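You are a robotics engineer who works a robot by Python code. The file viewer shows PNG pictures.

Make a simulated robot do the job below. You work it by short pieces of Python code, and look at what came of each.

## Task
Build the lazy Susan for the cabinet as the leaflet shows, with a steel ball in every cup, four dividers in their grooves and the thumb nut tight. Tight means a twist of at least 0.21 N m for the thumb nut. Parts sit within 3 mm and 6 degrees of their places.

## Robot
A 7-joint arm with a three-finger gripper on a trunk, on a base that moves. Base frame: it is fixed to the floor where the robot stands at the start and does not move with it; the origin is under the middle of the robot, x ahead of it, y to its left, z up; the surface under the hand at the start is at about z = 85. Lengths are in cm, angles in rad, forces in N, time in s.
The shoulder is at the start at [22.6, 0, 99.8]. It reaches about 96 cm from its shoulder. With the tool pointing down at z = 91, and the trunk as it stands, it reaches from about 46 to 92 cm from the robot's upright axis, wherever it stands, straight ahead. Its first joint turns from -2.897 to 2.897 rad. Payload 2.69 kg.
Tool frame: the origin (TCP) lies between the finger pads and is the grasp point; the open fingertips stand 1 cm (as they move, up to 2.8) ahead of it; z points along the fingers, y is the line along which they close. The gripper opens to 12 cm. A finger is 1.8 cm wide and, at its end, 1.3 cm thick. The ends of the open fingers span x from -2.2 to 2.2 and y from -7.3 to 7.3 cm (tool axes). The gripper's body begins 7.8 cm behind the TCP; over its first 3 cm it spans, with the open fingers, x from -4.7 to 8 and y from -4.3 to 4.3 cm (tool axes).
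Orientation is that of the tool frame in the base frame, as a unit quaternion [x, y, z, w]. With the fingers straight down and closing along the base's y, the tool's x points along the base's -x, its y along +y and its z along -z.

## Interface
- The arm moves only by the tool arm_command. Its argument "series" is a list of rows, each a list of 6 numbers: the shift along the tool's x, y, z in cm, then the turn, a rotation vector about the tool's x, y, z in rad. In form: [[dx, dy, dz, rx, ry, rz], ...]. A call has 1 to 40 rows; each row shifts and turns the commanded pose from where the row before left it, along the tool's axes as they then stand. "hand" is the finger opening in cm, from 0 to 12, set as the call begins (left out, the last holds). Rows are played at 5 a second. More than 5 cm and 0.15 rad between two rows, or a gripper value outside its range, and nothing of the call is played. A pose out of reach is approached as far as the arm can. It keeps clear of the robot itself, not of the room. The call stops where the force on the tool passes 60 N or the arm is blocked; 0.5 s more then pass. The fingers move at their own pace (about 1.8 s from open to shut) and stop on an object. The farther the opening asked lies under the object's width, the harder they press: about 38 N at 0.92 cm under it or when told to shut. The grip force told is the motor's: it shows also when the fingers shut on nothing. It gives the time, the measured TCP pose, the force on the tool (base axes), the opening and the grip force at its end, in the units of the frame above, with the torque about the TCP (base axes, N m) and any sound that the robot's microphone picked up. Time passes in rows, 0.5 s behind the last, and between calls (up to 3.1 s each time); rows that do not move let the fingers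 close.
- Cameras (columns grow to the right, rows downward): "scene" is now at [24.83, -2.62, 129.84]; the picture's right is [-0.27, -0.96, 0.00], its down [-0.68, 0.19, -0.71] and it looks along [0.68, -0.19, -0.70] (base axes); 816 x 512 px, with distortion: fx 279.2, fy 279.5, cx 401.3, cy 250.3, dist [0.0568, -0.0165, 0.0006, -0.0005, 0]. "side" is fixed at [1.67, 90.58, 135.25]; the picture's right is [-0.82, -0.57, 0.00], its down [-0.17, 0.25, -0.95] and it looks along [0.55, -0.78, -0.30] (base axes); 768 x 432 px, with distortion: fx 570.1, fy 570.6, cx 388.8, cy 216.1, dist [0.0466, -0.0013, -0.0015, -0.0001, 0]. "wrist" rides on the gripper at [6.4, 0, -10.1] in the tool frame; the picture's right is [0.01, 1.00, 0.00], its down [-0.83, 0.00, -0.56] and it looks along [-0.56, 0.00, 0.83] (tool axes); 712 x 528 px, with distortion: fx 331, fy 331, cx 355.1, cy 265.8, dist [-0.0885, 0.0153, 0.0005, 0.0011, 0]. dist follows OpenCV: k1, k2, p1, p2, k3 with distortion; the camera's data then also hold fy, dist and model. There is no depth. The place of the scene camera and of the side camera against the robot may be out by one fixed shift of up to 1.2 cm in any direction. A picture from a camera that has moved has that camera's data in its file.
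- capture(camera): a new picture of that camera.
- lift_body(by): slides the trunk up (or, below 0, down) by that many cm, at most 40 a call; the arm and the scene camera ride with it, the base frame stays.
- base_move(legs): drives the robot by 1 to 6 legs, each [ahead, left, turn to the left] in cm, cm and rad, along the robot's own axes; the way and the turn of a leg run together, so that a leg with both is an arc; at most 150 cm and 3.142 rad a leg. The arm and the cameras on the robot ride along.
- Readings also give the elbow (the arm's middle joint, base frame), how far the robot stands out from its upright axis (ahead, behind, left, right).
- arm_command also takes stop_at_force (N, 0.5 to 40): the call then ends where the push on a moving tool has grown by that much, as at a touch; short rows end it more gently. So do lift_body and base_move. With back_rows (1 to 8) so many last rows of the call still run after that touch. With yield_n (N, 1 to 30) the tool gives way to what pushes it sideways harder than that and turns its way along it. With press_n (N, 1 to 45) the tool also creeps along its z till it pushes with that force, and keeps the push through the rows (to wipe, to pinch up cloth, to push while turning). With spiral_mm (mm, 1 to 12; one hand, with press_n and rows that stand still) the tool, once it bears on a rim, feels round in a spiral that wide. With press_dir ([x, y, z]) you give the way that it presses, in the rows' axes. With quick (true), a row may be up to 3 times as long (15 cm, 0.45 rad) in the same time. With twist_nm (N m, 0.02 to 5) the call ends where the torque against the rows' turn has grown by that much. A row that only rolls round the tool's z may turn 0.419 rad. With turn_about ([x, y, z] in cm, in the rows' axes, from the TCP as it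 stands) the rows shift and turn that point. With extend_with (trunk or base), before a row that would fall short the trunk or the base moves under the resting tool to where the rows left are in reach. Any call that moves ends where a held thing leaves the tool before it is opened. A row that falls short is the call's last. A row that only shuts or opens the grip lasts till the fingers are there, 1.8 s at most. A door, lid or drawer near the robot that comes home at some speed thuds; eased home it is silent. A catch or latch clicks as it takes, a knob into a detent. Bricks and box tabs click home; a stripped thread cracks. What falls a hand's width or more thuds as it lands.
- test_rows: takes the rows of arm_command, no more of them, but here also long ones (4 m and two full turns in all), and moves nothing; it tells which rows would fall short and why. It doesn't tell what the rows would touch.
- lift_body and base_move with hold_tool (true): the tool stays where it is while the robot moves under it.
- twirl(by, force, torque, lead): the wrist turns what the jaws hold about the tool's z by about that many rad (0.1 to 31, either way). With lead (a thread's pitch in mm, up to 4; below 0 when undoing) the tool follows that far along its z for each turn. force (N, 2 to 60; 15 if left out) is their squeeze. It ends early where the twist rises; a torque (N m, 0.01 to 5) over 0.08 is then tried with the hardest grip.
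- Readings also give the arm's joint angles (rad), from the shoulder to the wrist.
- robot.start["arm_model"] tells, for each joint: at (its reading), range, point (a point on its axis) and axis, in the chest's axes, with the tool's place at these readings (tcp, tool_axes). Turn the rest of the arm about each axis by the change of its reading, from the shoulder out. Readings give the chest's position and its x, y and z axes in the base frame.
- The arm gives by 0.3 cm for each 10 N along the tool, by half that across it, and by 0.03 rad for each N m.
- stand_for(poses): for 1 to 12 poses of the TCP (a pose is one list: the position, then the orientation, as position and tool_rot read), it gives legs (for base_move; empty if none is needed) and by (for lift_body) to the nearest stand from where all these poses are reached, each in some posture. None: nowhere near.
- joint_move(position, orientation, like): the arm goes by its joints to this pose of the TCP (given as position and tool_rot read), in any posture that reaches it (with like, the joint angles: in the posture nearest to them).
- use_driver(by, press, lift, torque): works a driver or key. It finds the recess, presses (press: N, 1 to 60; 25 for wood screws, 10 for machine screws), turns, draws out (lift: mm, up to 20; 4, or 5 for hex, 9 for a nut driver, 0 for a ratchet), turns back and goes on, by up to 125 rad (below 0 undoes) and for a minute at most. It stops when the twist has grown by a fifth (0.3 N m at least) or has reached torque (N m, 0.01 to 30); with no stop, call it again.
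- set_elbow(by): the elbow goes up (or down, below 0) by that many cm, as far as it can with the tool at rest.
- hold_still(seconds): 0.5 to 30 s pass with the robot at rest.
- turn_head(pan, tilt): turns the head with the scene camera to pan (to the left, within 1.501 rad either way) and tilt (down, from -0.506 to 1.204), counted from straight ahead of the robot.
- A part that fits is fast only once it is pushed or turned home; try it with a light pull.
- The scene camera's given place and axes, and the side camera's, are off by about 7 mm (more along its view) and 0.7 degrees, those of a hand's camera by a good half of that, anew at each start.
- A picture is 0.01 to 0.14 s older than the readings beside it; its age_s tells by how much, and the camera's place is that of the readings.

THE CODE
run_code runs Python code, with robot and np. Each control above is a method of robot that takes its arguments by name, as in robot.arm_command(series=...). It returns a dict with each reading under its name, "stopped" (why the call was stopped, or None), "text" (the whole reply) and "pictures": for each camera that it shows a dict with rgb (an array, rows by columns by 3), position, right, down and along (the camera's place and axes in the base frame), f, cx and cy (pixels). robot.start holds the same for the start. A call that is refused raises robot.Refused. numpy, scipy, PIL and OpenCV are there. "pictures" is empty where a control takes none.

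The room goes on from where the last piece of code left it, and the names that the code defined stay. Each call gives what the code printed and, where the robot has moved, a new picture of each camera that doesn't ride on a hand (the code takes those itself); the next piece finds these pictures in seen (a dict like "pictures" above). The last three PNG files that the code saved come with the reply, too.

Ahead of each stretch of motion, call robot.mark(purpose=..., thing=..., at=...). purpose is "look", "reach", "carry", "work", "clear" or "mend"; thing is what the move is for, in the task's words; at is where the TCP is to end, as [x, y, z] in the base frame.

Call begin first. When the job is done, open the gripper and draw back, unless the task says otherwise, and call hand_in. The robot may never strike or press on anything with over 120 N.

Request:
begin()

```text
The code runs in /workdir/runs/start0.
clock: 0.0
position: [55.73, 13.47, 110.62]
tool_rot: [0.0, 1.0, 0.0, 0.0]
wrist_force: [0.1, -0.2, -0.7]
torque: [-0.03, 0.0, 0.0]
grip_width: 12.01
grip_force: 0.0
joint angles: [0.75, 2.1, -0.974, 1.826, -0.864, 1.918, -1.772]
elbow: [46.76, -18.22, 119.8]
trunk travel left (down, up): [-57.5, 3.8]
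robot x, y, heading: [-0.23, -0.29, -0.001]
stands out: [60.5, 30.6, 30.6, 30.6]
chest position: [12.66, 0.01, 99.87]
chest axes: [[1.0, 0.0, 0.0], [0.0, 1.0, 0.0], [0.0, 0.0, 1.0]]
head pan, tilt: [-0.276, 0.78]
at 0 s; pictures: scene, side
```

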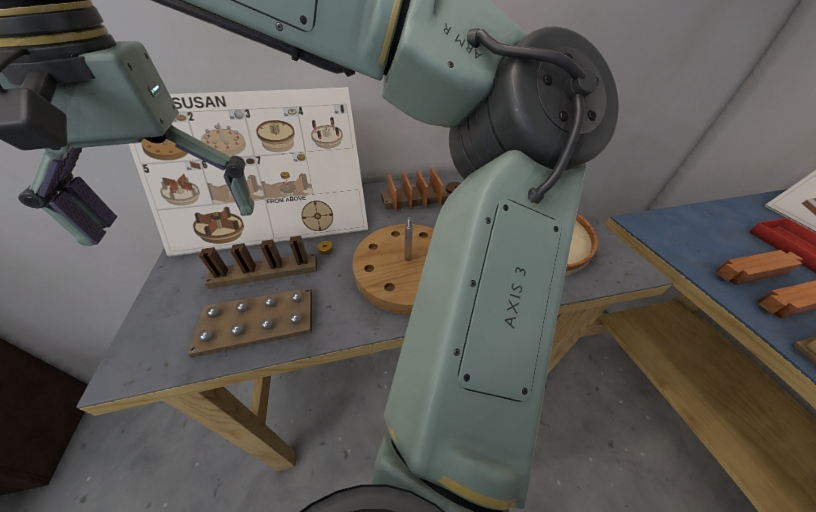

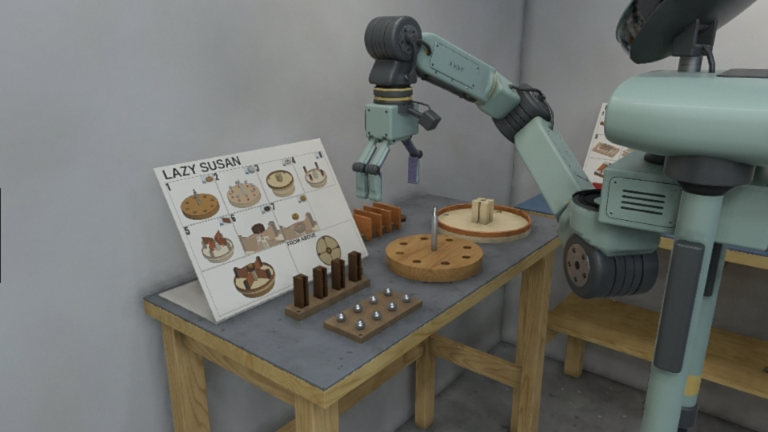

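```python
from PIL import Image
import cv2, os, json
print(robot.start.keys())
print(robot.start['arm_model'])
print(robot.start['text'])
P={}
for c in ['scene','side','wrist']:
    r=robot.capture(camera=c)
    print(r['text']); 
    P[c]=r['pictures'][c]
    print({k:v for k,v in P[c].items() if k!='rgb'})
Image.fromarray(P['wrist']['rgb']).save('w0.png')
def crop(p,box,s,name):
    im=Image.fromarray(p['rgb']).crop(box); im=im.resize((im.width*s,im.height*s),Image.BICUBIC); im.save(name)
crop(P['scene'],(120,80,380,260),5,'c1.png')
crop(P['side'],(140,130,400,330),5,'c2.png')
```

```text
dict_keys(['stopped', 'text', 'clock', 'position', 'tool_rot', 'wrist_force', 'torque', 'grip_width', 'grip_force', 'joint angles', 'elbow', 'trunk travel left (down, up)', 'robot x, y, heading', 'stands out', 'chest position', 'chest axes', 'head pan, tilt', 'pictures', 'arm_model'])
{'at': [0.75014, 2.09981, -0.97477, 1.82561, -0.86411, 1.91881, -1.77081], 'range': [[-2.86234, 2.86234], [-1.15192, 2.16421], [-2.56563, 2.56563], [0.03491, 2.56563], [-2.86234, 2.86234], [-2.00713, 2.00713], [-3.00197, 3.00197]], 'point': [[10.0, 0.0, 10.0], [10.0, 0.0, 0.0], [16.82, -6.36, 5.45], [33.99, -18.37, 19.88], [38.61, -9.06, 25.97], [43.17, 13.49, 34.34], [43.18, 13.5, 27.34]], 'axis': [[0.0, 0.0, -1.0], [-0.6818, -0.7316, 0.0], [0.6315, -0.5886, 0.5047], [-0.6883, -0.1259, 0.7144], [0.1862, 0.9212, 0.3418], [-0.9801, 0.1983, -0.0005], [0.0006, 0.0006, -1.0]], 'slides': [False, False, False, False, False, False, False], 'tcp': [43.19, 13.51, 10.8], 'tool_axes': [[-1.0, -0.0005, -0.0006], [-0.0005, 1.0, 0.0006], [0.0006, 0.0006, -1.0]]}
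clock: 0.0
position: [55.73, 13.47, 110.62]
tool_rot: [0.0, 1.0, 0.0, 0.0]
wrist_force: [0.1, -0.2, -0.7]
torque: [-0.03, 0.0, 0.0]
grip_width: 12.01
grip_force: 0.0
joint angles: [0.75, 2.1, -0.974, 1.826, -0.864, 1.918, -1.772]
elbow: [46.76, -18.22, 119.8]
trunk travel left (down, up): [-57.5, 3.8]
robot x, y, heading: [-0.23, -0.29, -0.001]
stands out: [60.5, 30.6, 30.6, 30.6]
chest position: [12.66, 0.01, 99.87]
chest axes: [[1.0, 0.0, 0.0], [0.0, 1.0, 0.0], [0.0, 0.0, 1.0]]
head pan, tilt: [-0.276, 0.78]
taken
{'position': array([ 24.83,  -2.62, 129.84]), 'right': array([-0.2724, -0.9622,  0.    ]), 'down': array([-0.6764,  0.1915, -0.7112]), 'along': array([ 0.6843, -0.1938, -0.703 ]), 'f': 279.2, 'cx': 401.3, 'cy': 250.3, 'fy': 279.5, 'dist': array([ 0.0568, -0.0165,  0.0006, -0.0005,  0.    ]), 'model': 'radial', 'age_s': 0.015}
taken
{'position': array([  1.67,  90.58, 135.25]), 'right': array([-0.8194, -0.5732,  0.    ]), 'down': array([-0.1728,  0.247 , -0.9535]), 'along': array([ 0.5466, -0.7813, -0.3014]), 'f': 570.1, 'cx': 388.8, 'cy': 216.1, 'fy': 570.6, 'dist': array([ 0.0466, -0.0013, -0.0015, -0.0001,  0.    ]), 'model': 'radial', 'age_s': 0.03}
taken
{'position': array([ 49.32,  13.53, 120.85]), 'right': array([-0.006 ,  1.    ,  0.0019]), 'down': array([0.8303, 0.0039, 0.5573]), 'along': array([ 0.5573,  0.0049, -0.8303]), 'f': 331.0, 'cx': 355.1, 'cy': 265.8, 'fy': 331.0, 'dist': array([-0.0885,  0.0153,  0.0005,  0.0011,  0.    ]), 'model': 'radial', 'age_s': 0.033}
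at 0 s; pictures: w0.png, c1.png, c2.png
```

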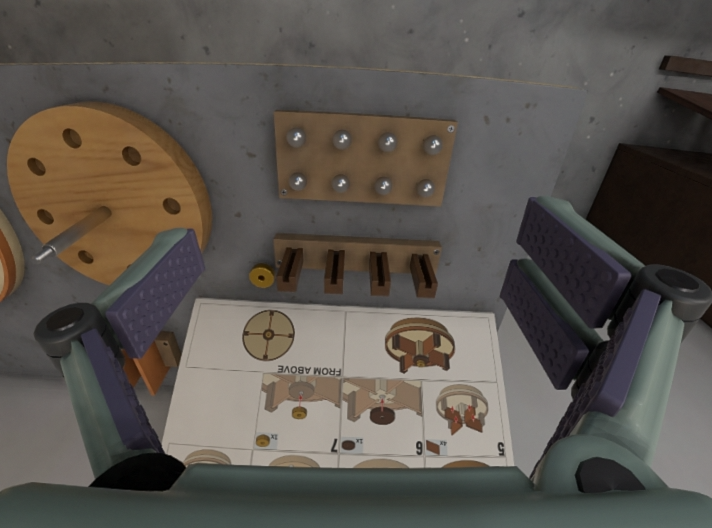

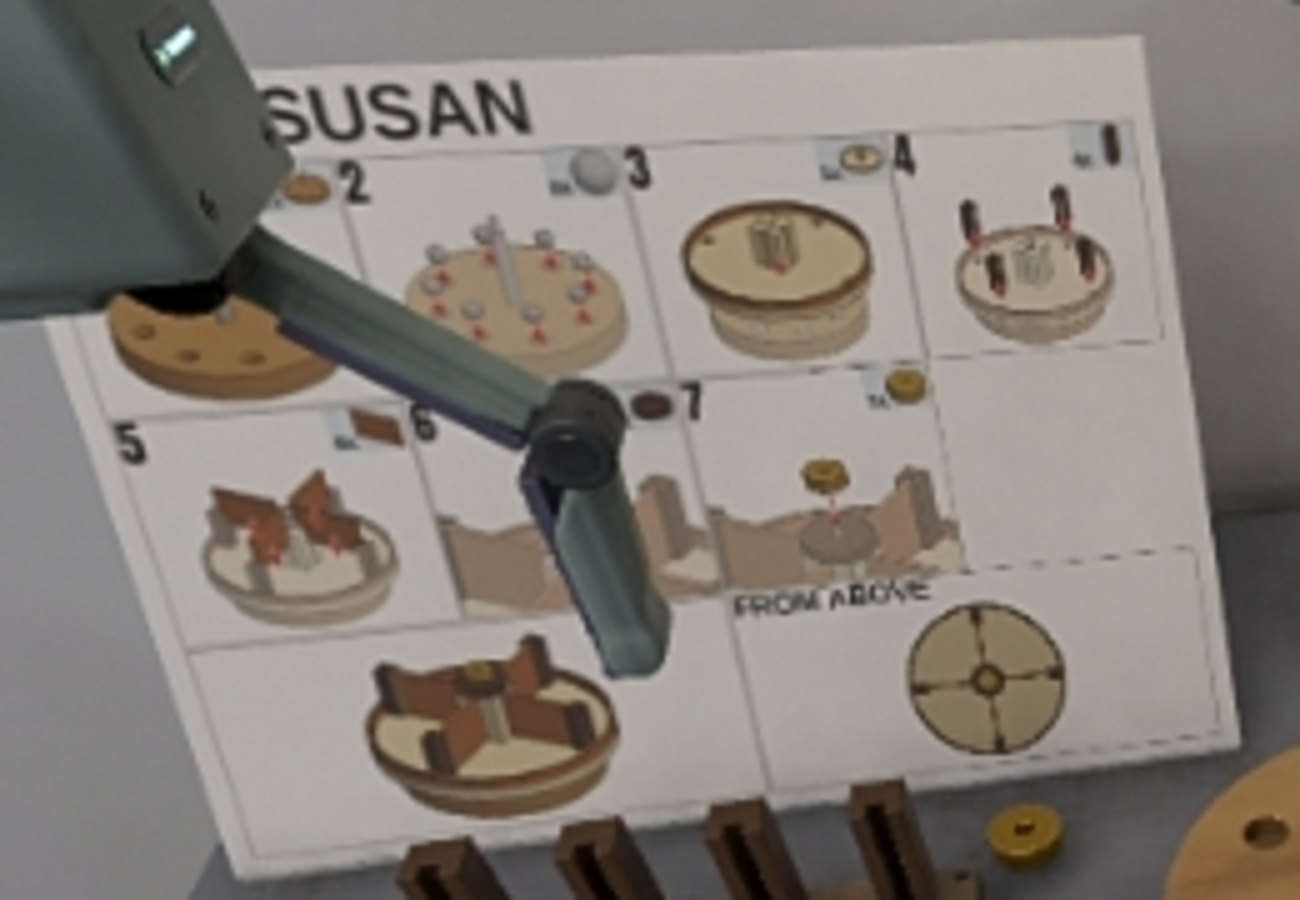

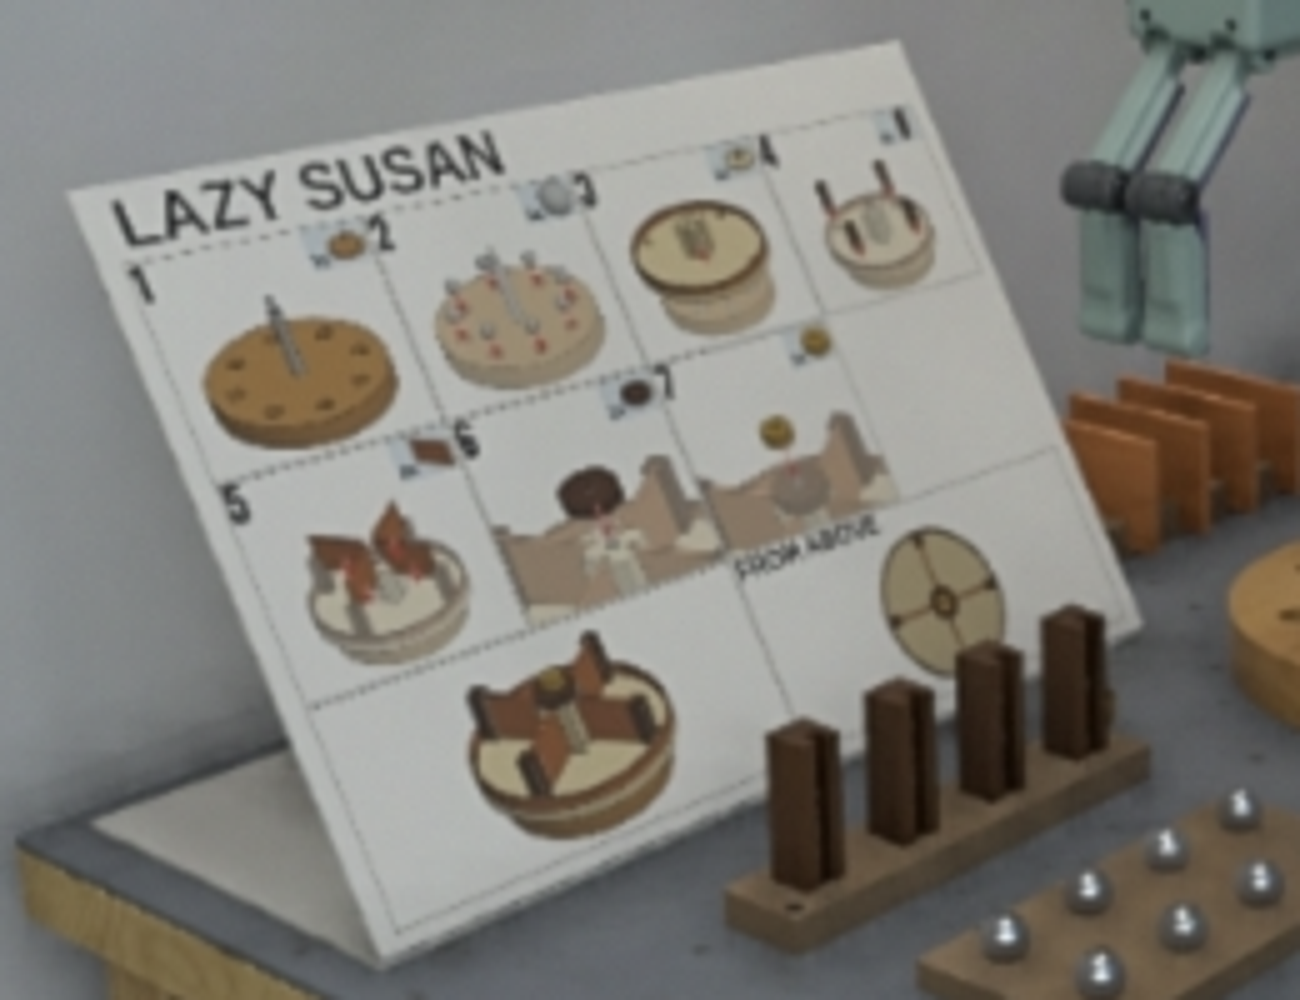

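```python
im=Image.fromarray(P['wrist']['rgb']).crop((160,220,520,480)).rotate(180); im.resize((im.width*4,im.height*4),Image.BICUBIC).save('c1.png')
crop(P['side'],(330,170,570,300),6,'c2.png')
crop(P['scene'],(170,150,470,370),5,'c3.png')
```

```text
at 0 s; pictures: c1.png, c2.png, c3.png
```

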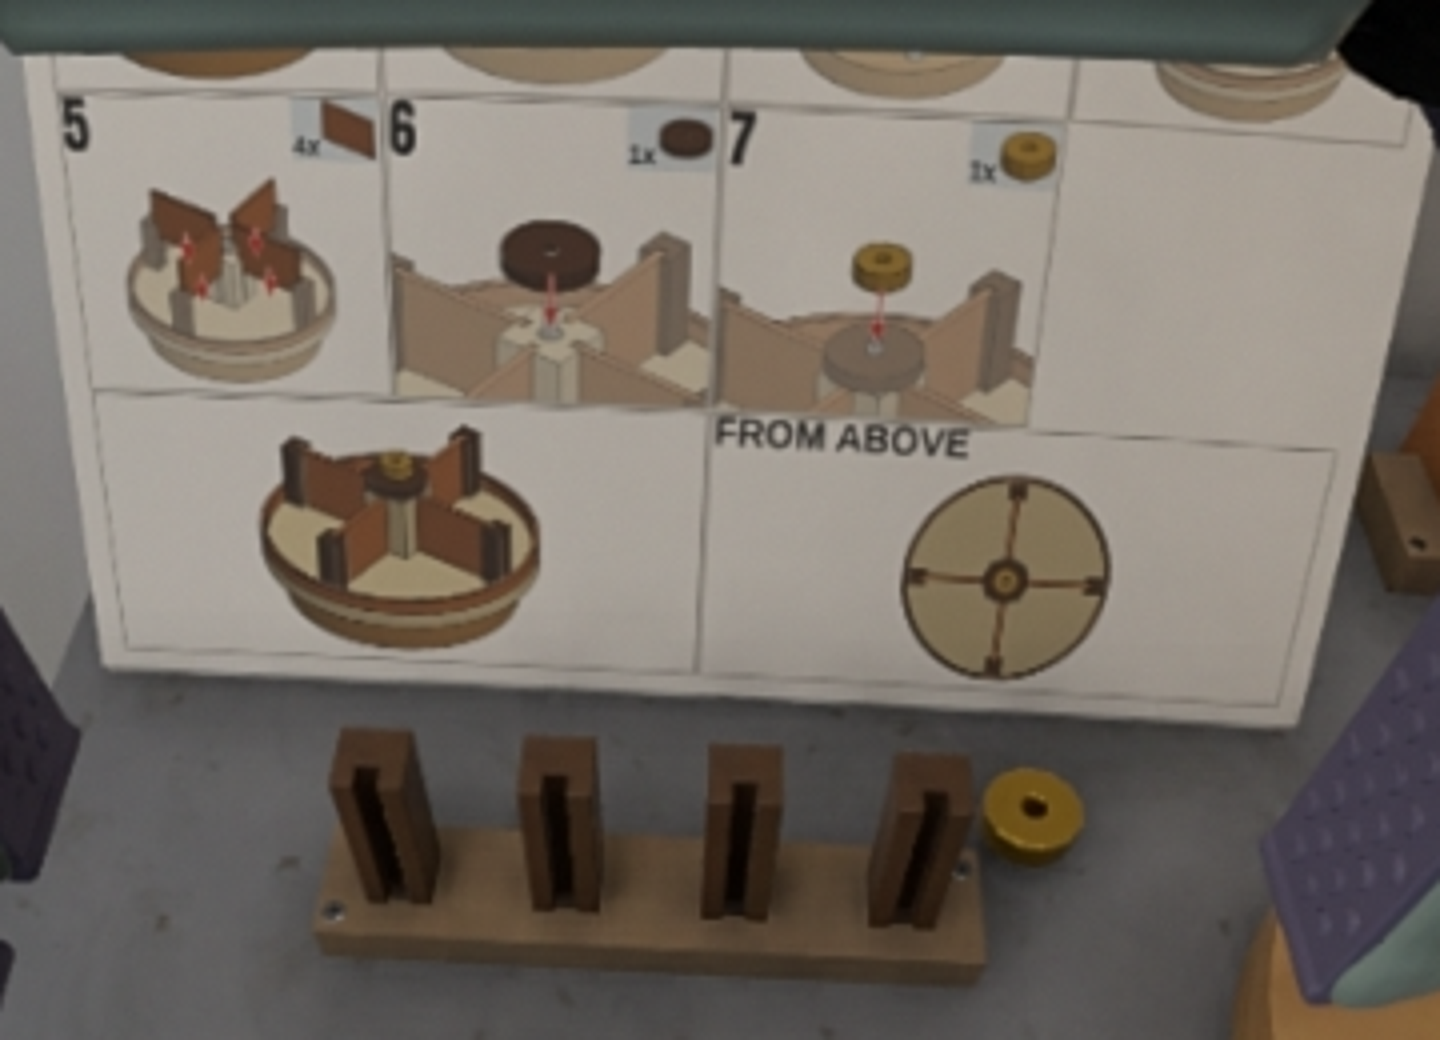

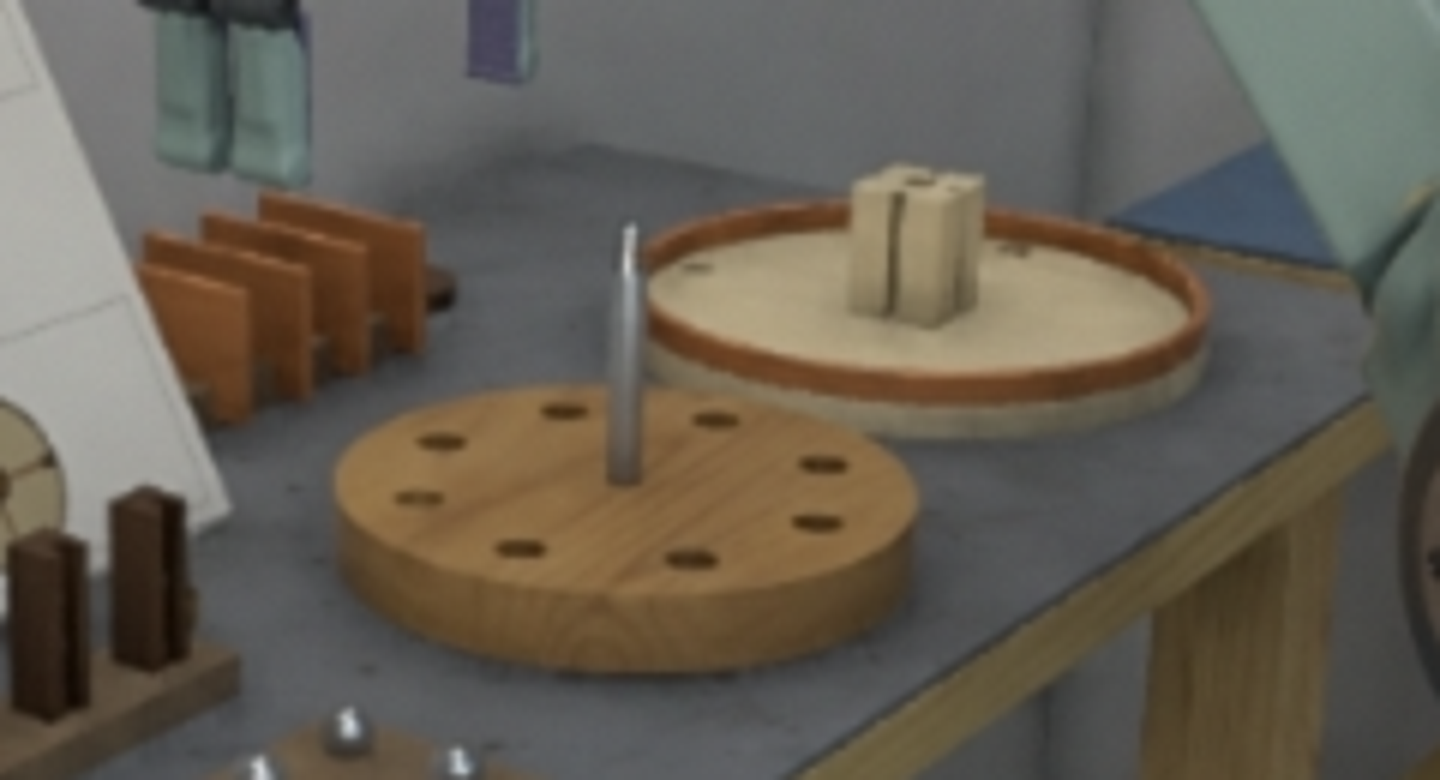

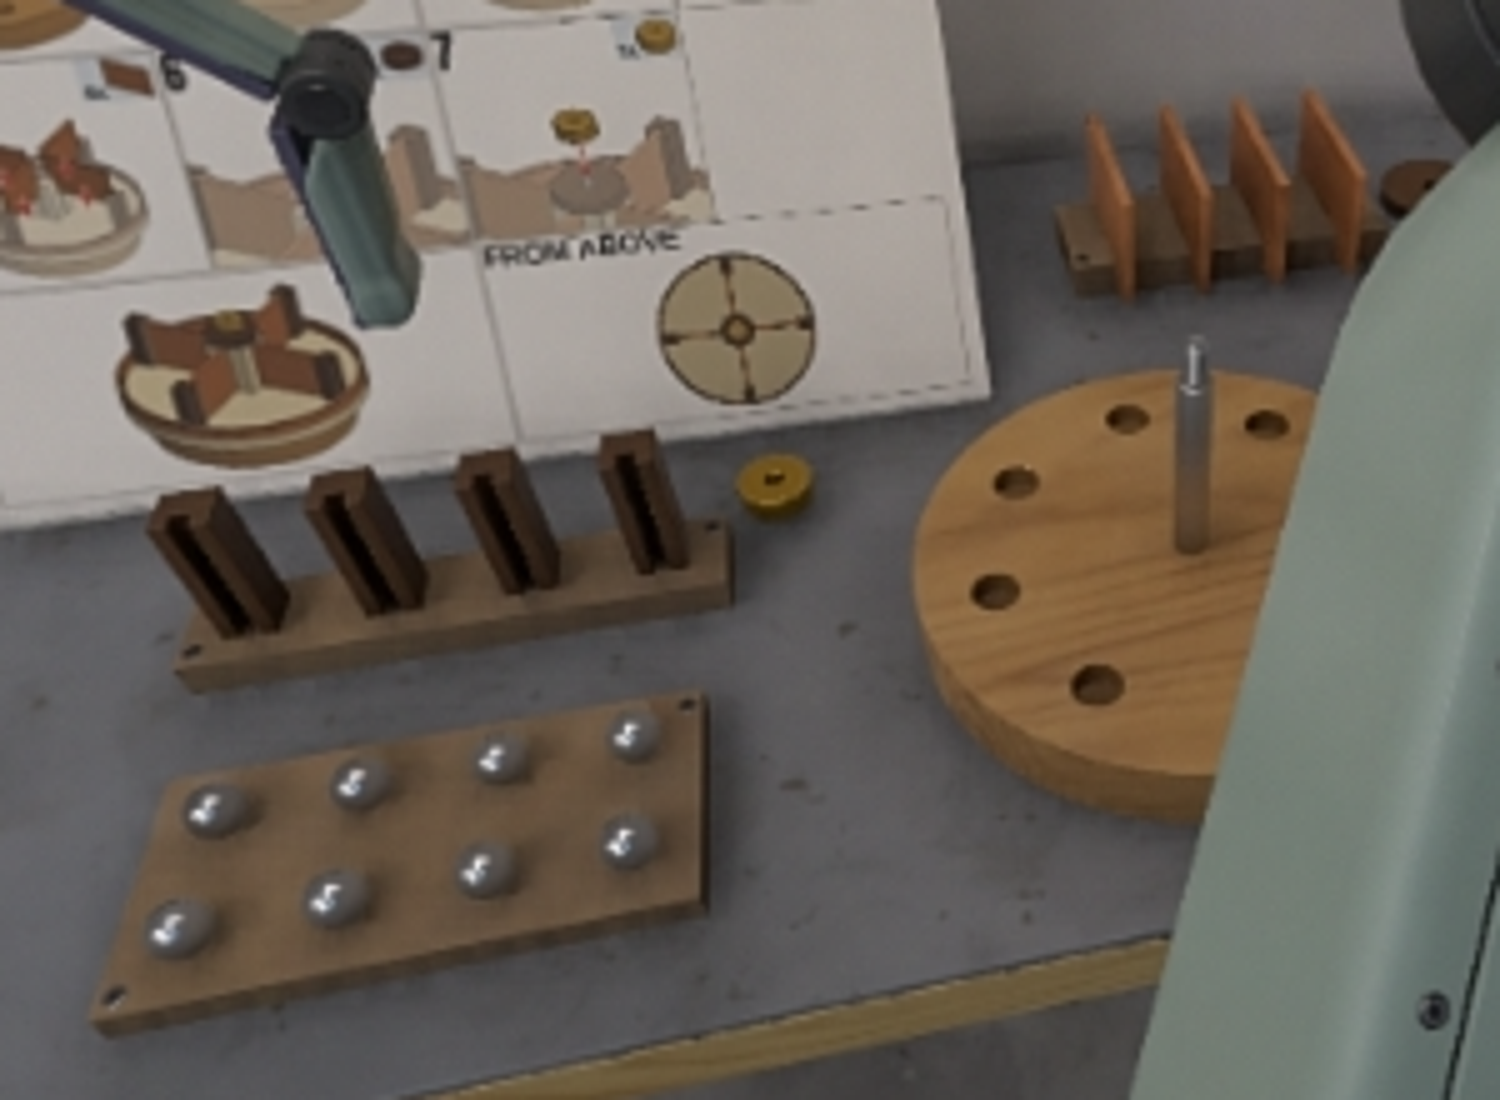

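```python
from scipy.spatial.transform import Rotation as Rot
from scipy.optimize import least_squares
def Kd(p):
    return np.array([[p['f'],0,p['cx']],[0,p.get('fy',p['f']),p['cy']],[0,0,1.]]), np.array(p.get('dist',np.zeros(5)),float)
def Rc(p):
    R=np.array([p['right'],p['down'],p['along']],float).T
    u,s,vt=np.linalg.svd(R); return u@vt
def ray(p,uv):
    K,d=Kd(p)
    n=cv2.undistortPointsIter(np.array(uv,float).reshape(-1,1,2),K,d,None,None,(cv2.TERM_CRITERIA_COUNT|cv2.TERM_CRITERIA_EPS,50,1e-9)).reshape(-1,2)
    v=np.c_[n,np.ones(len(n))]@Rc(p).T
    v/=np.linalg.norm(v,axis=1)[:,None]
    return v if np.ndim(uv)>1 else v[0]
def proj(p,X):
    K,d=Kd(p)
    Xc=(np.atleast_2d(np.array(X,float))-p['position'])@Rc(p)
    uv,_=cv2.projectPoints(Xc,np.zeros(3),np.zeros(3),K,d)
    uv=uv.reshape(-1,2)
    return uv if np.ndim(X)>1 else uv[0]
def onz(p,uv,z):
    v=np.atleast_2d(ray(p,uv)); o=np.array(p['position'],float)
    X=o+v*((z-o[2])/v[:,2])[:,None]
    return X if np.ndim(uv)>1 else X[0]
def tri(obs):
    A=np.zeros((3,3));b=np.zeros(3)
    for p,uv in obs:
        v=ray(p,uv);M=np.eye(3)-np.outer(v,v);A+=M;b+=M@p['position']
    X=np.linalg.solve(A,b)
    return X,[np.round(proj(p,X)-np.array(uv),1) for p,uv in obs]
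from PIL import ImageDraw
def zoom(p,box,s,name,pts=None,grid=10,lines=None,gain=1.0):
    rgb=p['rgb']
    if gain!=1.0: rgb=(255*(rgb/255.)**(1/gain)).astype(np.uint8)
    im=Image.fromarray(rgb).crop(box); im=im.resize((im.width*s,im.height*s),Image.BICUBIC)
    dr=ImageDraw.Draw(im)
    T=lambda u,v:((u-box[0]+.5)*s,(v-box[1]+.5)*s)
    if grid:
        for u in range((box[0]//grid+1)*grid,box[2],grid):
            x,_=T(u,0); dr.line([(x,0),(x,8)],fill=(255,255,0)); dr.text((x-8,10),str(u),fill=(255,255,0))
        for v in range((box[1]//grid+1)*grid,box[3],grid):
            _,y=T(0,v); dr.line([(0,y),(8,y)],fill=(255,255,0)); dr.text((10,y-5),str(v),fill=(255,255,0))
    if pts is not None:
        for u,v in np.atleast_2d(pts):
            x,y=T(u,v); dr.line([(x-4,y),(x+4,y)],fill=(255,0,0)); dr.line([(x,y-4),(x,y+4)],fill=(255,0,0))
    if lines is not None:
        for L in lines:
            dr.line([T(u,v) for u,v in L],fill=(0,255,0))
    if name: im.save(name)
    return im
np.set_printoptions(precision=2,suppress=True,linewidth=150)
P0=dict(P)
zoom(P['wrist'],(260,100,470,310),6,'c1.png')
zoom(P['wrist'],(0,90,230,300),6,'c2.png')
zoom(P['side'],(280,240,440,350),8,'c3.png')
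```

```text
at 0 s; pictures: c1.png, c2.png, c3.png
```

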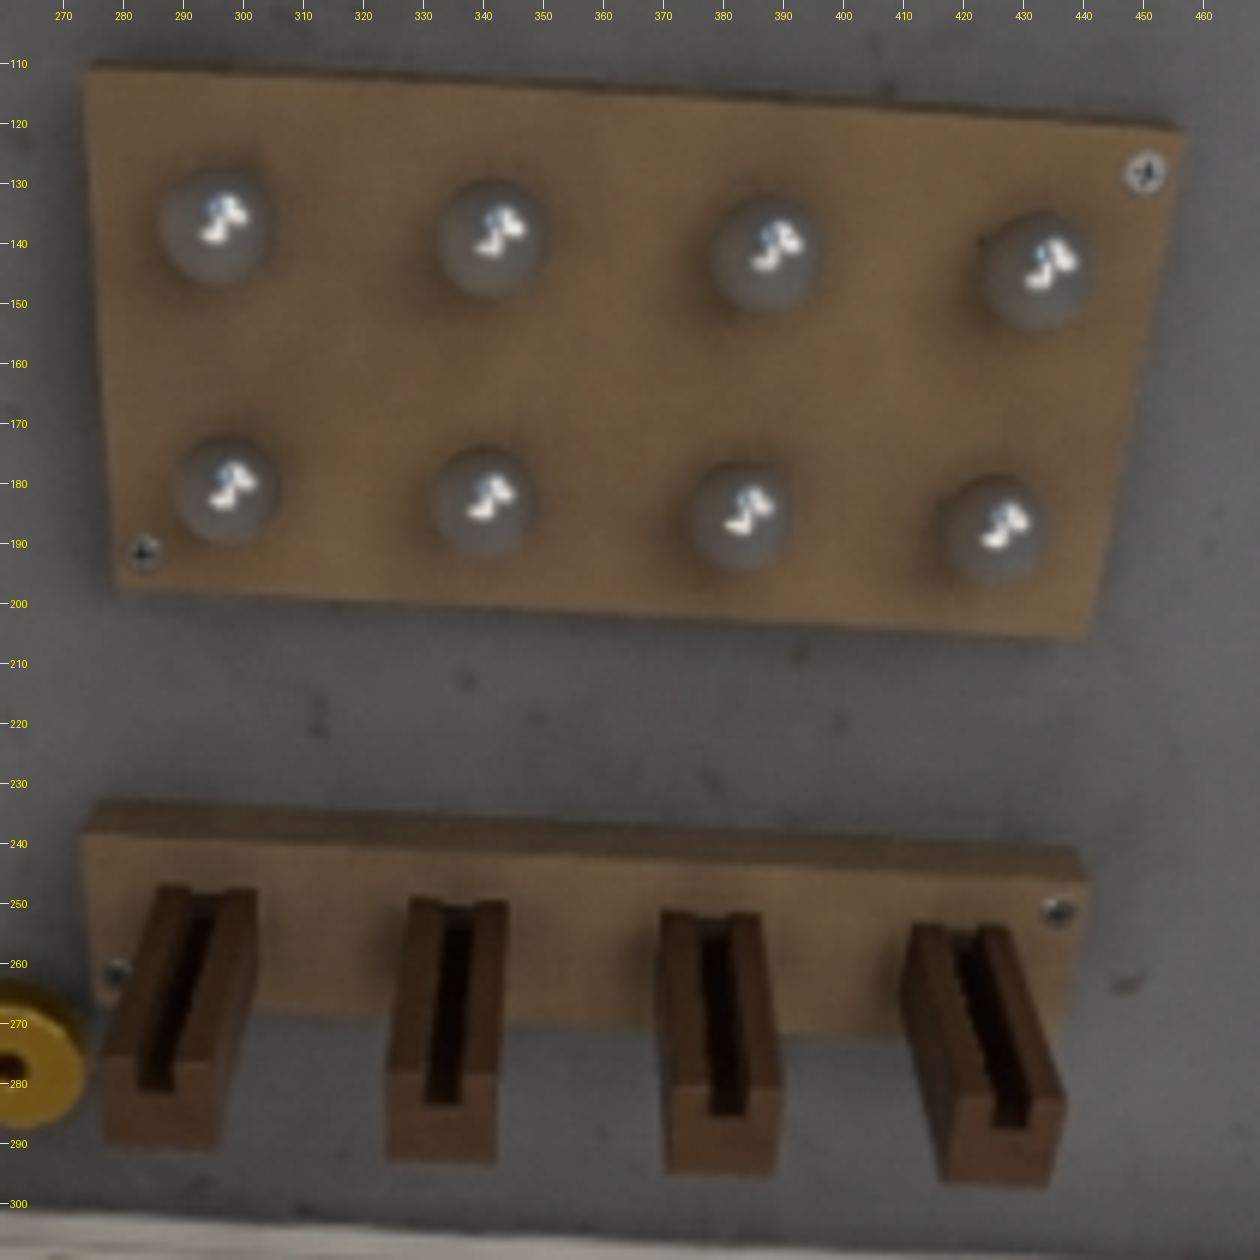

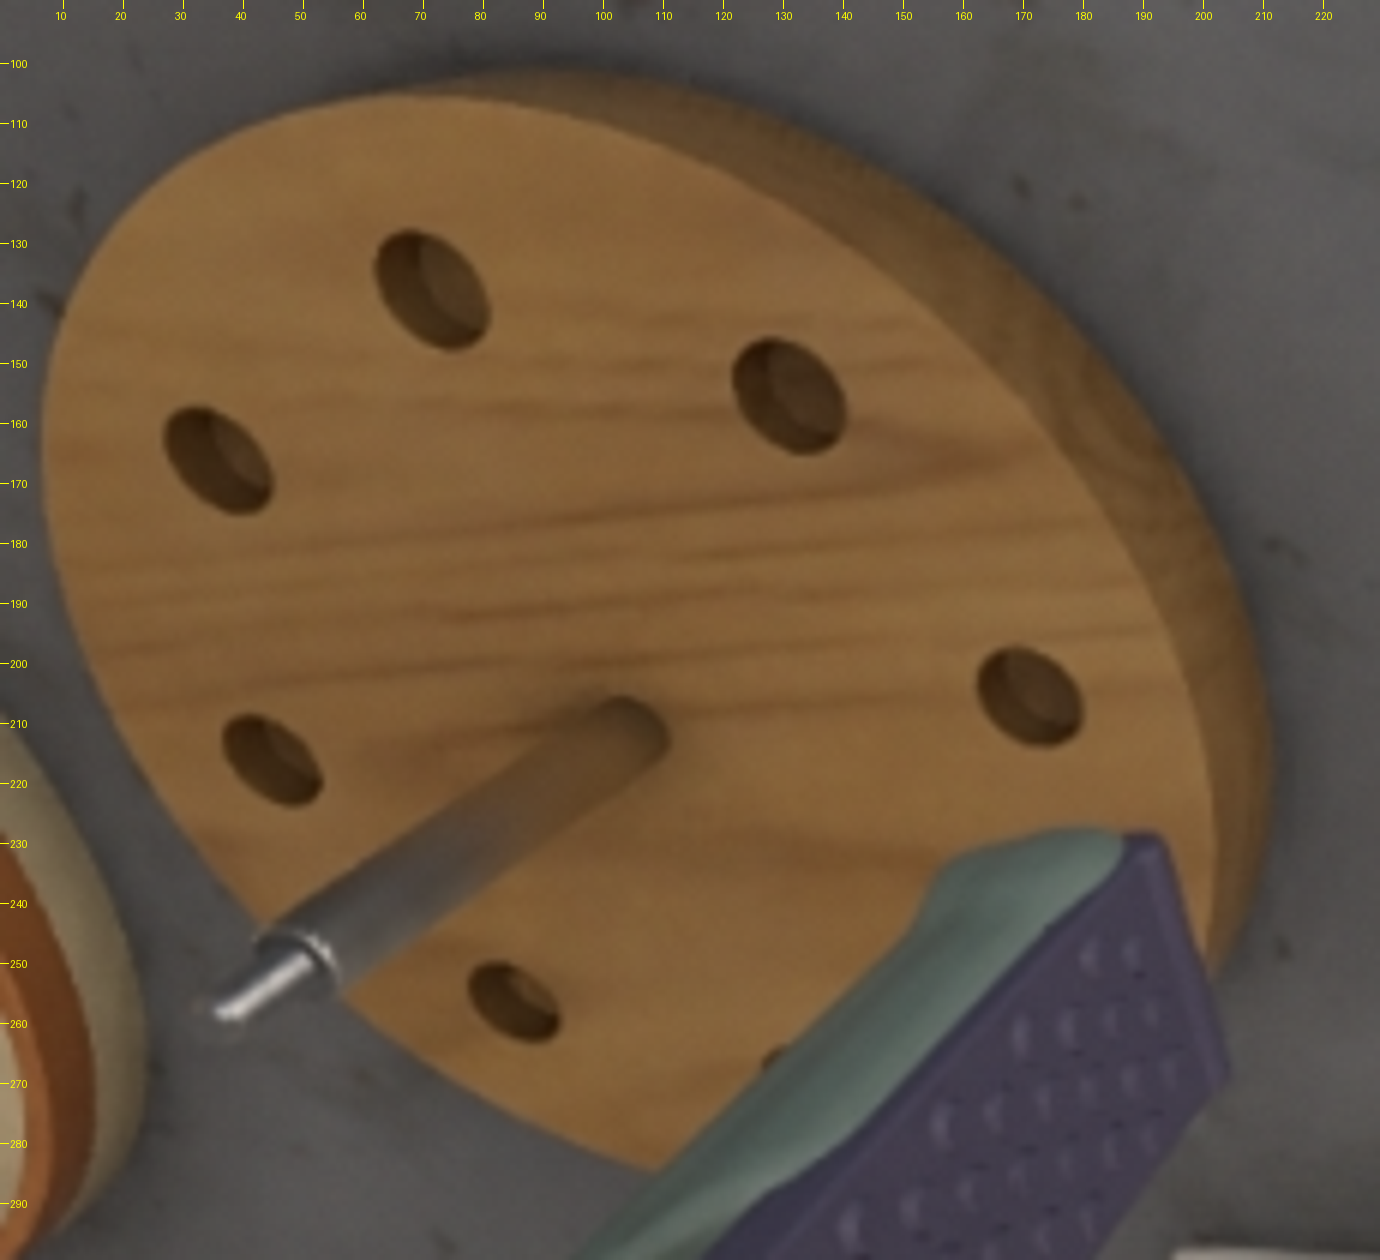

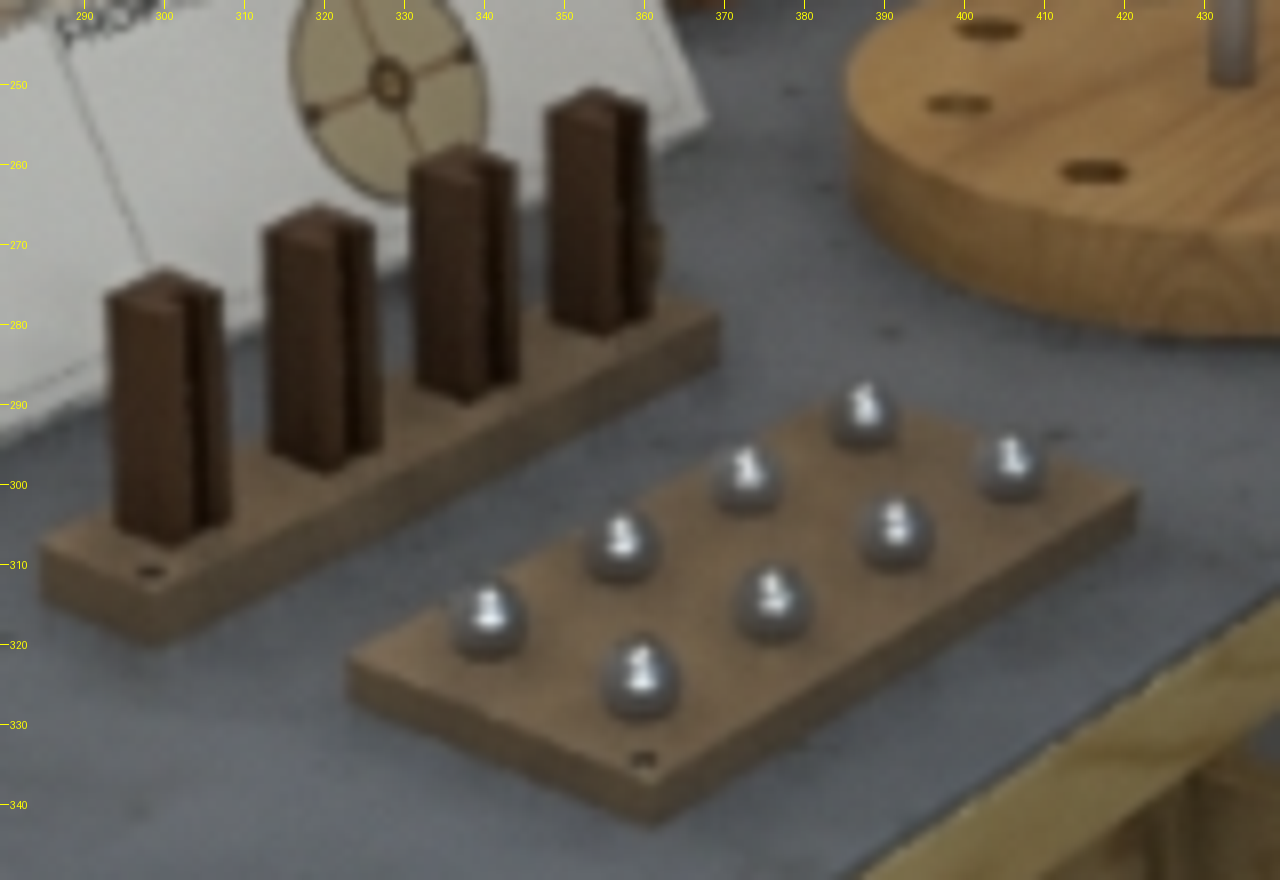

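```python
W,S,D=P['wrist'],P['scene'],P['side']
def sc(x,y): return (170+x/5-.5,150+y/5-.5)
def sd(x,y): return (280+x/8-.5,240+y/8-.5)
def sd2(x,y): return (330+x/6-.5,170+y/6-.5)
def w1(x,y): return (260+x/6-.5,100+y/6-.5)
def w2(x,y): return (0+x/6-.5,90+y/6-.5)
obs0={
'b0':[w1(216,228),sc(629,841),sd(1011,467)],
'b1':[w1(491,239),sc(487,869),sd(896,533)],
'b2':[w1(766,255),sc(338,899),sd(773,605)],
'b3':[w1(1039,271),sc(180,929),sd(640,680)],
'b4':[w1(227,490),sc(636,736),sd(864,417)],
'b5':[w1(484,501),sc(503,759),sd(747,481)],
'b6':[w1(740,516),sc(364,784),sd(622,547)],
'b7':[w1(995,530),sc(217,810),sd(488,621)],
's1':[w1(1146,173),sc(113,996),sd(644,759)],
's2':[w1(143,553),sc(687,705),None],
's3':[w1(1058,912),sc(192,652),sd(151,572)],
's4':[w1(116,974),sc(712,526),None],
'cA':[w2(789,396),sc(1097,685),sd2(691,559)],
'cB':[w2(1030,696),sc(995,591),sd2(520,548)],
'cC':[None,sc(1016,482),sd2(418,498)],
'cD':[None,sc(1127,419),sd2(442,441)],
'cE':[w2(514,1002),sc(1266,424),sd2(564,411)],
'cF':[w2(272,760),None,sd2(716,420)],
'cG':[w2(218,460),None,sd2(823,465)],
'cH':[w2(432,290),None,sd2(817,523)],
'tip':[w2(222,1015),sc(1197,342),sd2(630,224)],
'nut':[(261,277.5),sc(774,478),None],
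}
for k,v in obs0.items():
    o=[(p,uv) for p,uv in zip([W,S,D],v) if uv is not None]
    X,e=tri(o); print(k,X,e)
```

```text
b0 [55.99  7.71 87.36] [array([-1.4, -7.2]), array([ 0.2, -3.5]), array([-1.4,  1.1])]
b1 [56.16 12.24 87.45] [array([-0.6, -7.2]), array([ 0.5, -3.7]), array([-1.3,  1. ])]
b2 [56.36 16.76 87.5 ] [array([ 0.2, -7.4]), array([ 1., -4.]), array([-1.3,  0.9])]
b3 [56.54 21.3  87.61] [array([ 1.2, -7.1]), array([ 1.6, -4.1]), array([-1.1,  0.8])]
b4 [60.44  7.49 87.42] [array([-1.8, -6.3]), array([-0.2, -3.1]), array([-1.4,  0.9])]
b5 [60.62 12.01 87.5 ] [array([-1.1, -6.2]), array([ 0.1, -3. ]), array([-1.3,  0.7])]
b6 [60.82 16.51 87.6 ] [array([-0.2, -6.4]), array([ 0.5, -3.3]), array([-1.2,  0.6])]
b7 [61.01 21.05 87.65] [array([ 0.8, -6.2]), array([ 1.1, -3.3]), array([-1.2,  0.4])]
s1 [55.06 23.08 86.99] [array([ 2. , -7.3]), array([ 2.3, -4.4]), array([-1.1,  0.9])]
s2 [62.83  5.82 85.26] [array([ 2.2, -2.4]), array([ 1.1, -1.6])]
s3 [68.96 23.3  87.56] [array([ 1. , -4.5]), array([ 1. , -2.5]), array([-0.8,  0. ])]
s4 [71.84  4.32 86.03] [array([ 1.4, -1.9]), array([ 0.6, -1.3])]
cA [57.22 -9.23 88.44] [array([-4.9, -5.8]), array([-0.7, -2.8]), array([-1.4,  1.8])]
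cB [62.65 -6.38 88.65] [array([-4.2, -4.9]), array([-0.8, -2.3]), array([-1.4,  1.4])]
cC [67.93 -8.43 88.89] [array([-0.3, -1. ]), array([0.6, 0.7])]
cD [ 70.57 -14.01  88.9 ] [array([-0.3, -1. ]), array([0.6, 0.7])]
cE [ 69.33 -20.01  88.42] [array([-5.8, -3.6]), array([-0.9, -1.6]), array([-1.7,  1.5])]
cF [ 63.71 -22.06  88.88] [array([-5.1, -3.3]), array([-2.4,  0.4])]
cG [ 58.09 -20.45  88.61] [array([-5.9, -3.5]), array([-2.4,  0.7])]
cH [ 55.4  -14.89  88.66] [array([-5.4, -3.8]), array([-2.3,  0.7])]
tip [ 63.41 -14.79  98.48] [array([-8.8, -2.8]), array([-1. , -1.3]), array([-1.7,  1.9])]
nut [74.54  1.53 85.71] [array([ 1.2, -1.7]), array([ 0.4, -1.1])]
at 0 s; pictures: none, as the robot has not moved
```

```python
print(robot.start['position'],robot.start['tool_rot'])
def corr(p,c):
    q=dict(p); R=Rc(p); q['position']=np.array(p['position'])+R@c[:3]
    R2=R@Rot.from_rotvec(c[3:6]).as_matrix(); q['right'],q['down'],q['along']=R2.T
    return q
keys=list(obs0)
X0=np.array([tri([(p,uv) for p,uv in zip([W,S,D],obs0[k]) if uv is not None])[0] for k in keys])
def res(x):
    cs=x[:18].reshape(3,6); X=x[18:].reshape(-1,3); r=[]
    cams=[corr(p,c) for p,c in zip([W,S,D],cs)]
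    for i,k in enumerate(keys):
        for p,uv in zip(cams,obs0[k]):
            if uv is not None: r+=list((proj(p,X[i])-uv)/0.4)
    r+=list(cs[0,:3]/0.25)+list(cs[0,3:]/0.004)
    for j in (1,2): r+=list(cs[j,:3]/0.8)+list(cs[j,3:]/0.008)
    zb=X[:8,2]; r+=list((zb-zb.mean())/0.02)
    zc=X[12:20,2]; r+=list((zc-zc.mean())/0.02)
    return np.array(r)
s=least_squares(res,np.r_[np.zeros(18),X0.ravel()])
CS=s.x[:18].reshape(3,6); print(np.round(CS[:,:3],2),np.degrees(CS[:,3:]),s.cost)
XX=dict(zip(keys,s.x[18:].reshape(-1,3)))
for k in keys: print(k,XX[k])
Wc,Sc,Dc=[corr(p,c) for p,c in zip([W,S,D],CS)]
for nm,a,b in [('div1 near top',sc(1128,203),sd2(247,289)),('div2',sc(1208,193),sd2(307,264)),('div3',sc(1283,183),sd2(364,243)),('div4',sc(1360,175),sd2(421,224)),('div4far',sc(1310,92),sd2(262,193))]:
    print(nm,tri([(Sc,a),(Dc,b)]))
print('cap',onz(Sc,sc(1431,183),86))
print('tray hub top',onz(Dc,sd2(920,180),92), 'rim',onz(Dc,[sd2(640,275),sd2(1210,295),sd2(930,372),sd2(930,200)],88))
print('table',onz(Sc,[(80,408),(400,338),(672,282),(163,250),(560,170)],85))
print('leaflet',tri([(Sc,(349,88)),(Dc,(319.5,138))]),tri([(Sc,(367.5,229)),(Dc,(368,254.5))]),tri([(Sc,(168,255.5)),(Dc,(216,323))]))
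```

```text
[55.73, 13.47, 110.62] [0.0, 1.0, 0.0, 0.0]
[[-0.05 -0.06 -0.16]
 [-0.37 -0.27  1.59]
 [-0.35  0.23 -0.37]] [[ 0.14 -0.2  -0.04]
 [ 0.35 -0.05 -0.13]
 [-0.05 -0.19 -0.14]] 11.752936317235225
b0 [56.55  7.56 87.02]
b1 [56.75 12.1  87.02]
b2 [56.97 16.65 87.02]
b3 [57.18 21.23 87.03]
b4 [61.05  7.35 87.02]
b5 [61.27 11.88 87.02]
b6 [61.52 16.42 87.03]
b7 [61.73 20.99 87.03]
s1 [55.67 22.99 86.46]
s2 [62.44  5.61 86.48]
s3 [69.81 23.29 86.85]
s4 [71.27  4.17 87.06]
cA [57.6  -9.15 88.46]
cB [63.13 -6.44 88.46]
cC [68.98 -8.41 88.46]
cD [ 71.63 -13.96  88.46]
cE [ 69.66 -19.78  88.46]
cF [ 64.14 -22.47  88.46]
cG [ 58.31 -20.48  88.46]
cH [ 55.61 -14.97  88.46]
tip [ 63.61 -14.47  98.49]
nut [73.86  1.48 86.79]
div1 near top (array([ 83.58, -17.19,  91.68]), [array([-0. , -0.1]), array([0. , 0.1])])
div2 (array([ 83.38, -21.2 ,  91.75]), [array([-0.1, -0.3]), array([0.1, 0.2])])
div3 (array([ 83.11, -25.02,  91.81]), [array([-0. , -0.2]), array([0.1, 0.1])])
div4 (array([ 82.82, -28.99,  91.75]), [array([-0. , -0.1]), array([0.1, 0.1])])
div4far (array([ 92.14, -29.76,  91.4 ]), [array([-0. , -0.3]), array([0.1, 0.2])])
cap [ 89.61 -36.64  86.  ]
tray hub top [ 67.7  -47.46  92.  ] rim [[ 77.16 -38.53  88.  ]
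 [ 54.79 -50.74  88.  ]
 [ 60.31 -33.9   88.  ]
 [ 71.81 -57.34  88.  ]]
table [[ 51.48  36.35  85.  ]
 [ 49.07  -8.86  85.  ]
 [ 46.72 -63.46  85.  ]
 [ 83.62  35.21  85.  ]
 [ 90.61 -72.06  85.  ]]
leaflet (array([ 93.25, -10.05, 111.63]), [array([-0.1, -0.3]), array([0.1, 0.3])]) (array([78.08, -8.78, 85.73]), [array([-0.1, -0.2]), array([0.2, 0.2])]) (array([80.69, 33.25, 85.5 ]), [array([0.2, 0.4]), array([-0.2, -0.4])])
at 0 s; pictures: none, as the robot has not moved
```

```python
R0=Rot.from_quat([0,1,0,0])
def Ry(psi): return Rot.from_euler('z',psi,degrees=True)*R0
def pose(p,psi): return list(map(float,p))+list(map(float,Ry(psi).as_quat()))
poses=[pose([57.2,21.2,89.5],0),pose([56.5,7.5,89.5],0),pose([55.6,-15,91.5],0),pose([66.5,-45.5,92],0),pose([88,-17.5,93],0),pose([87.5,-29.4,93],0),pose([89.6,-36.6,88.5],0),pose([89.6,-36.6,100],0),pose([63.6,-14.5,110],0),pose([53.6,-14.5,100],0),pose([71.3,21,102],0),pose([87.5,-29.4,104],0)]
r=robot.stand_for(poses=poses); print(r)
for q in poses: print(np.round(q[:3],1),robot.stand_for(poses=[q]).get('text'))
```

```text
{'stopped': None, 'text': 'legs: [[15.0, -30.0, 0.0]]\nby: 0.0', 'legs': [[15.0, -30.0, 0.0]], 'by': 0.0, 'pictures': {}}
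[57.2 21.2 89.5] legs: []
by: 0.0
[56.5  7.5 89.5] legs: []
by: 0.0
[ 55.6 -15.   91.5] legs: []
by: 0.0
[ 66.5 -45.5  92. ] legs: [[7.5, -7.5, 0.0]]
by: 0.0
[ 88.  -17.5  93. ] legs: [[15.0, 0.0, 0.0]]
by: 0.0
[ 87.5 -29.4  93. ] legs: [[15.0, -7.5, 0.0]]
by: 0.0
[ 89.6 -36.6  88.5] legs: [[15.0, -15.0, 0.0]]
by: 0.0
[ 89.6 -36.6 100. ] legs: [[22.5, -7.5, 0.0]]
by: 0.0
[ 63.6 -14.5 110. ] legs: []
by: 0.0
[ 53.6 -14.5 100. ] legs: []
by: 0.0
[ 71.3  21.  102. ] legs: [[7.5, 0.0, 0.0]]
by: 0.0
[ 87.5 -29.4 104. ] legs: [[22.5, -7.5, 0.0]]
by: 0.0
at 0 s; pictures: scene, side
```

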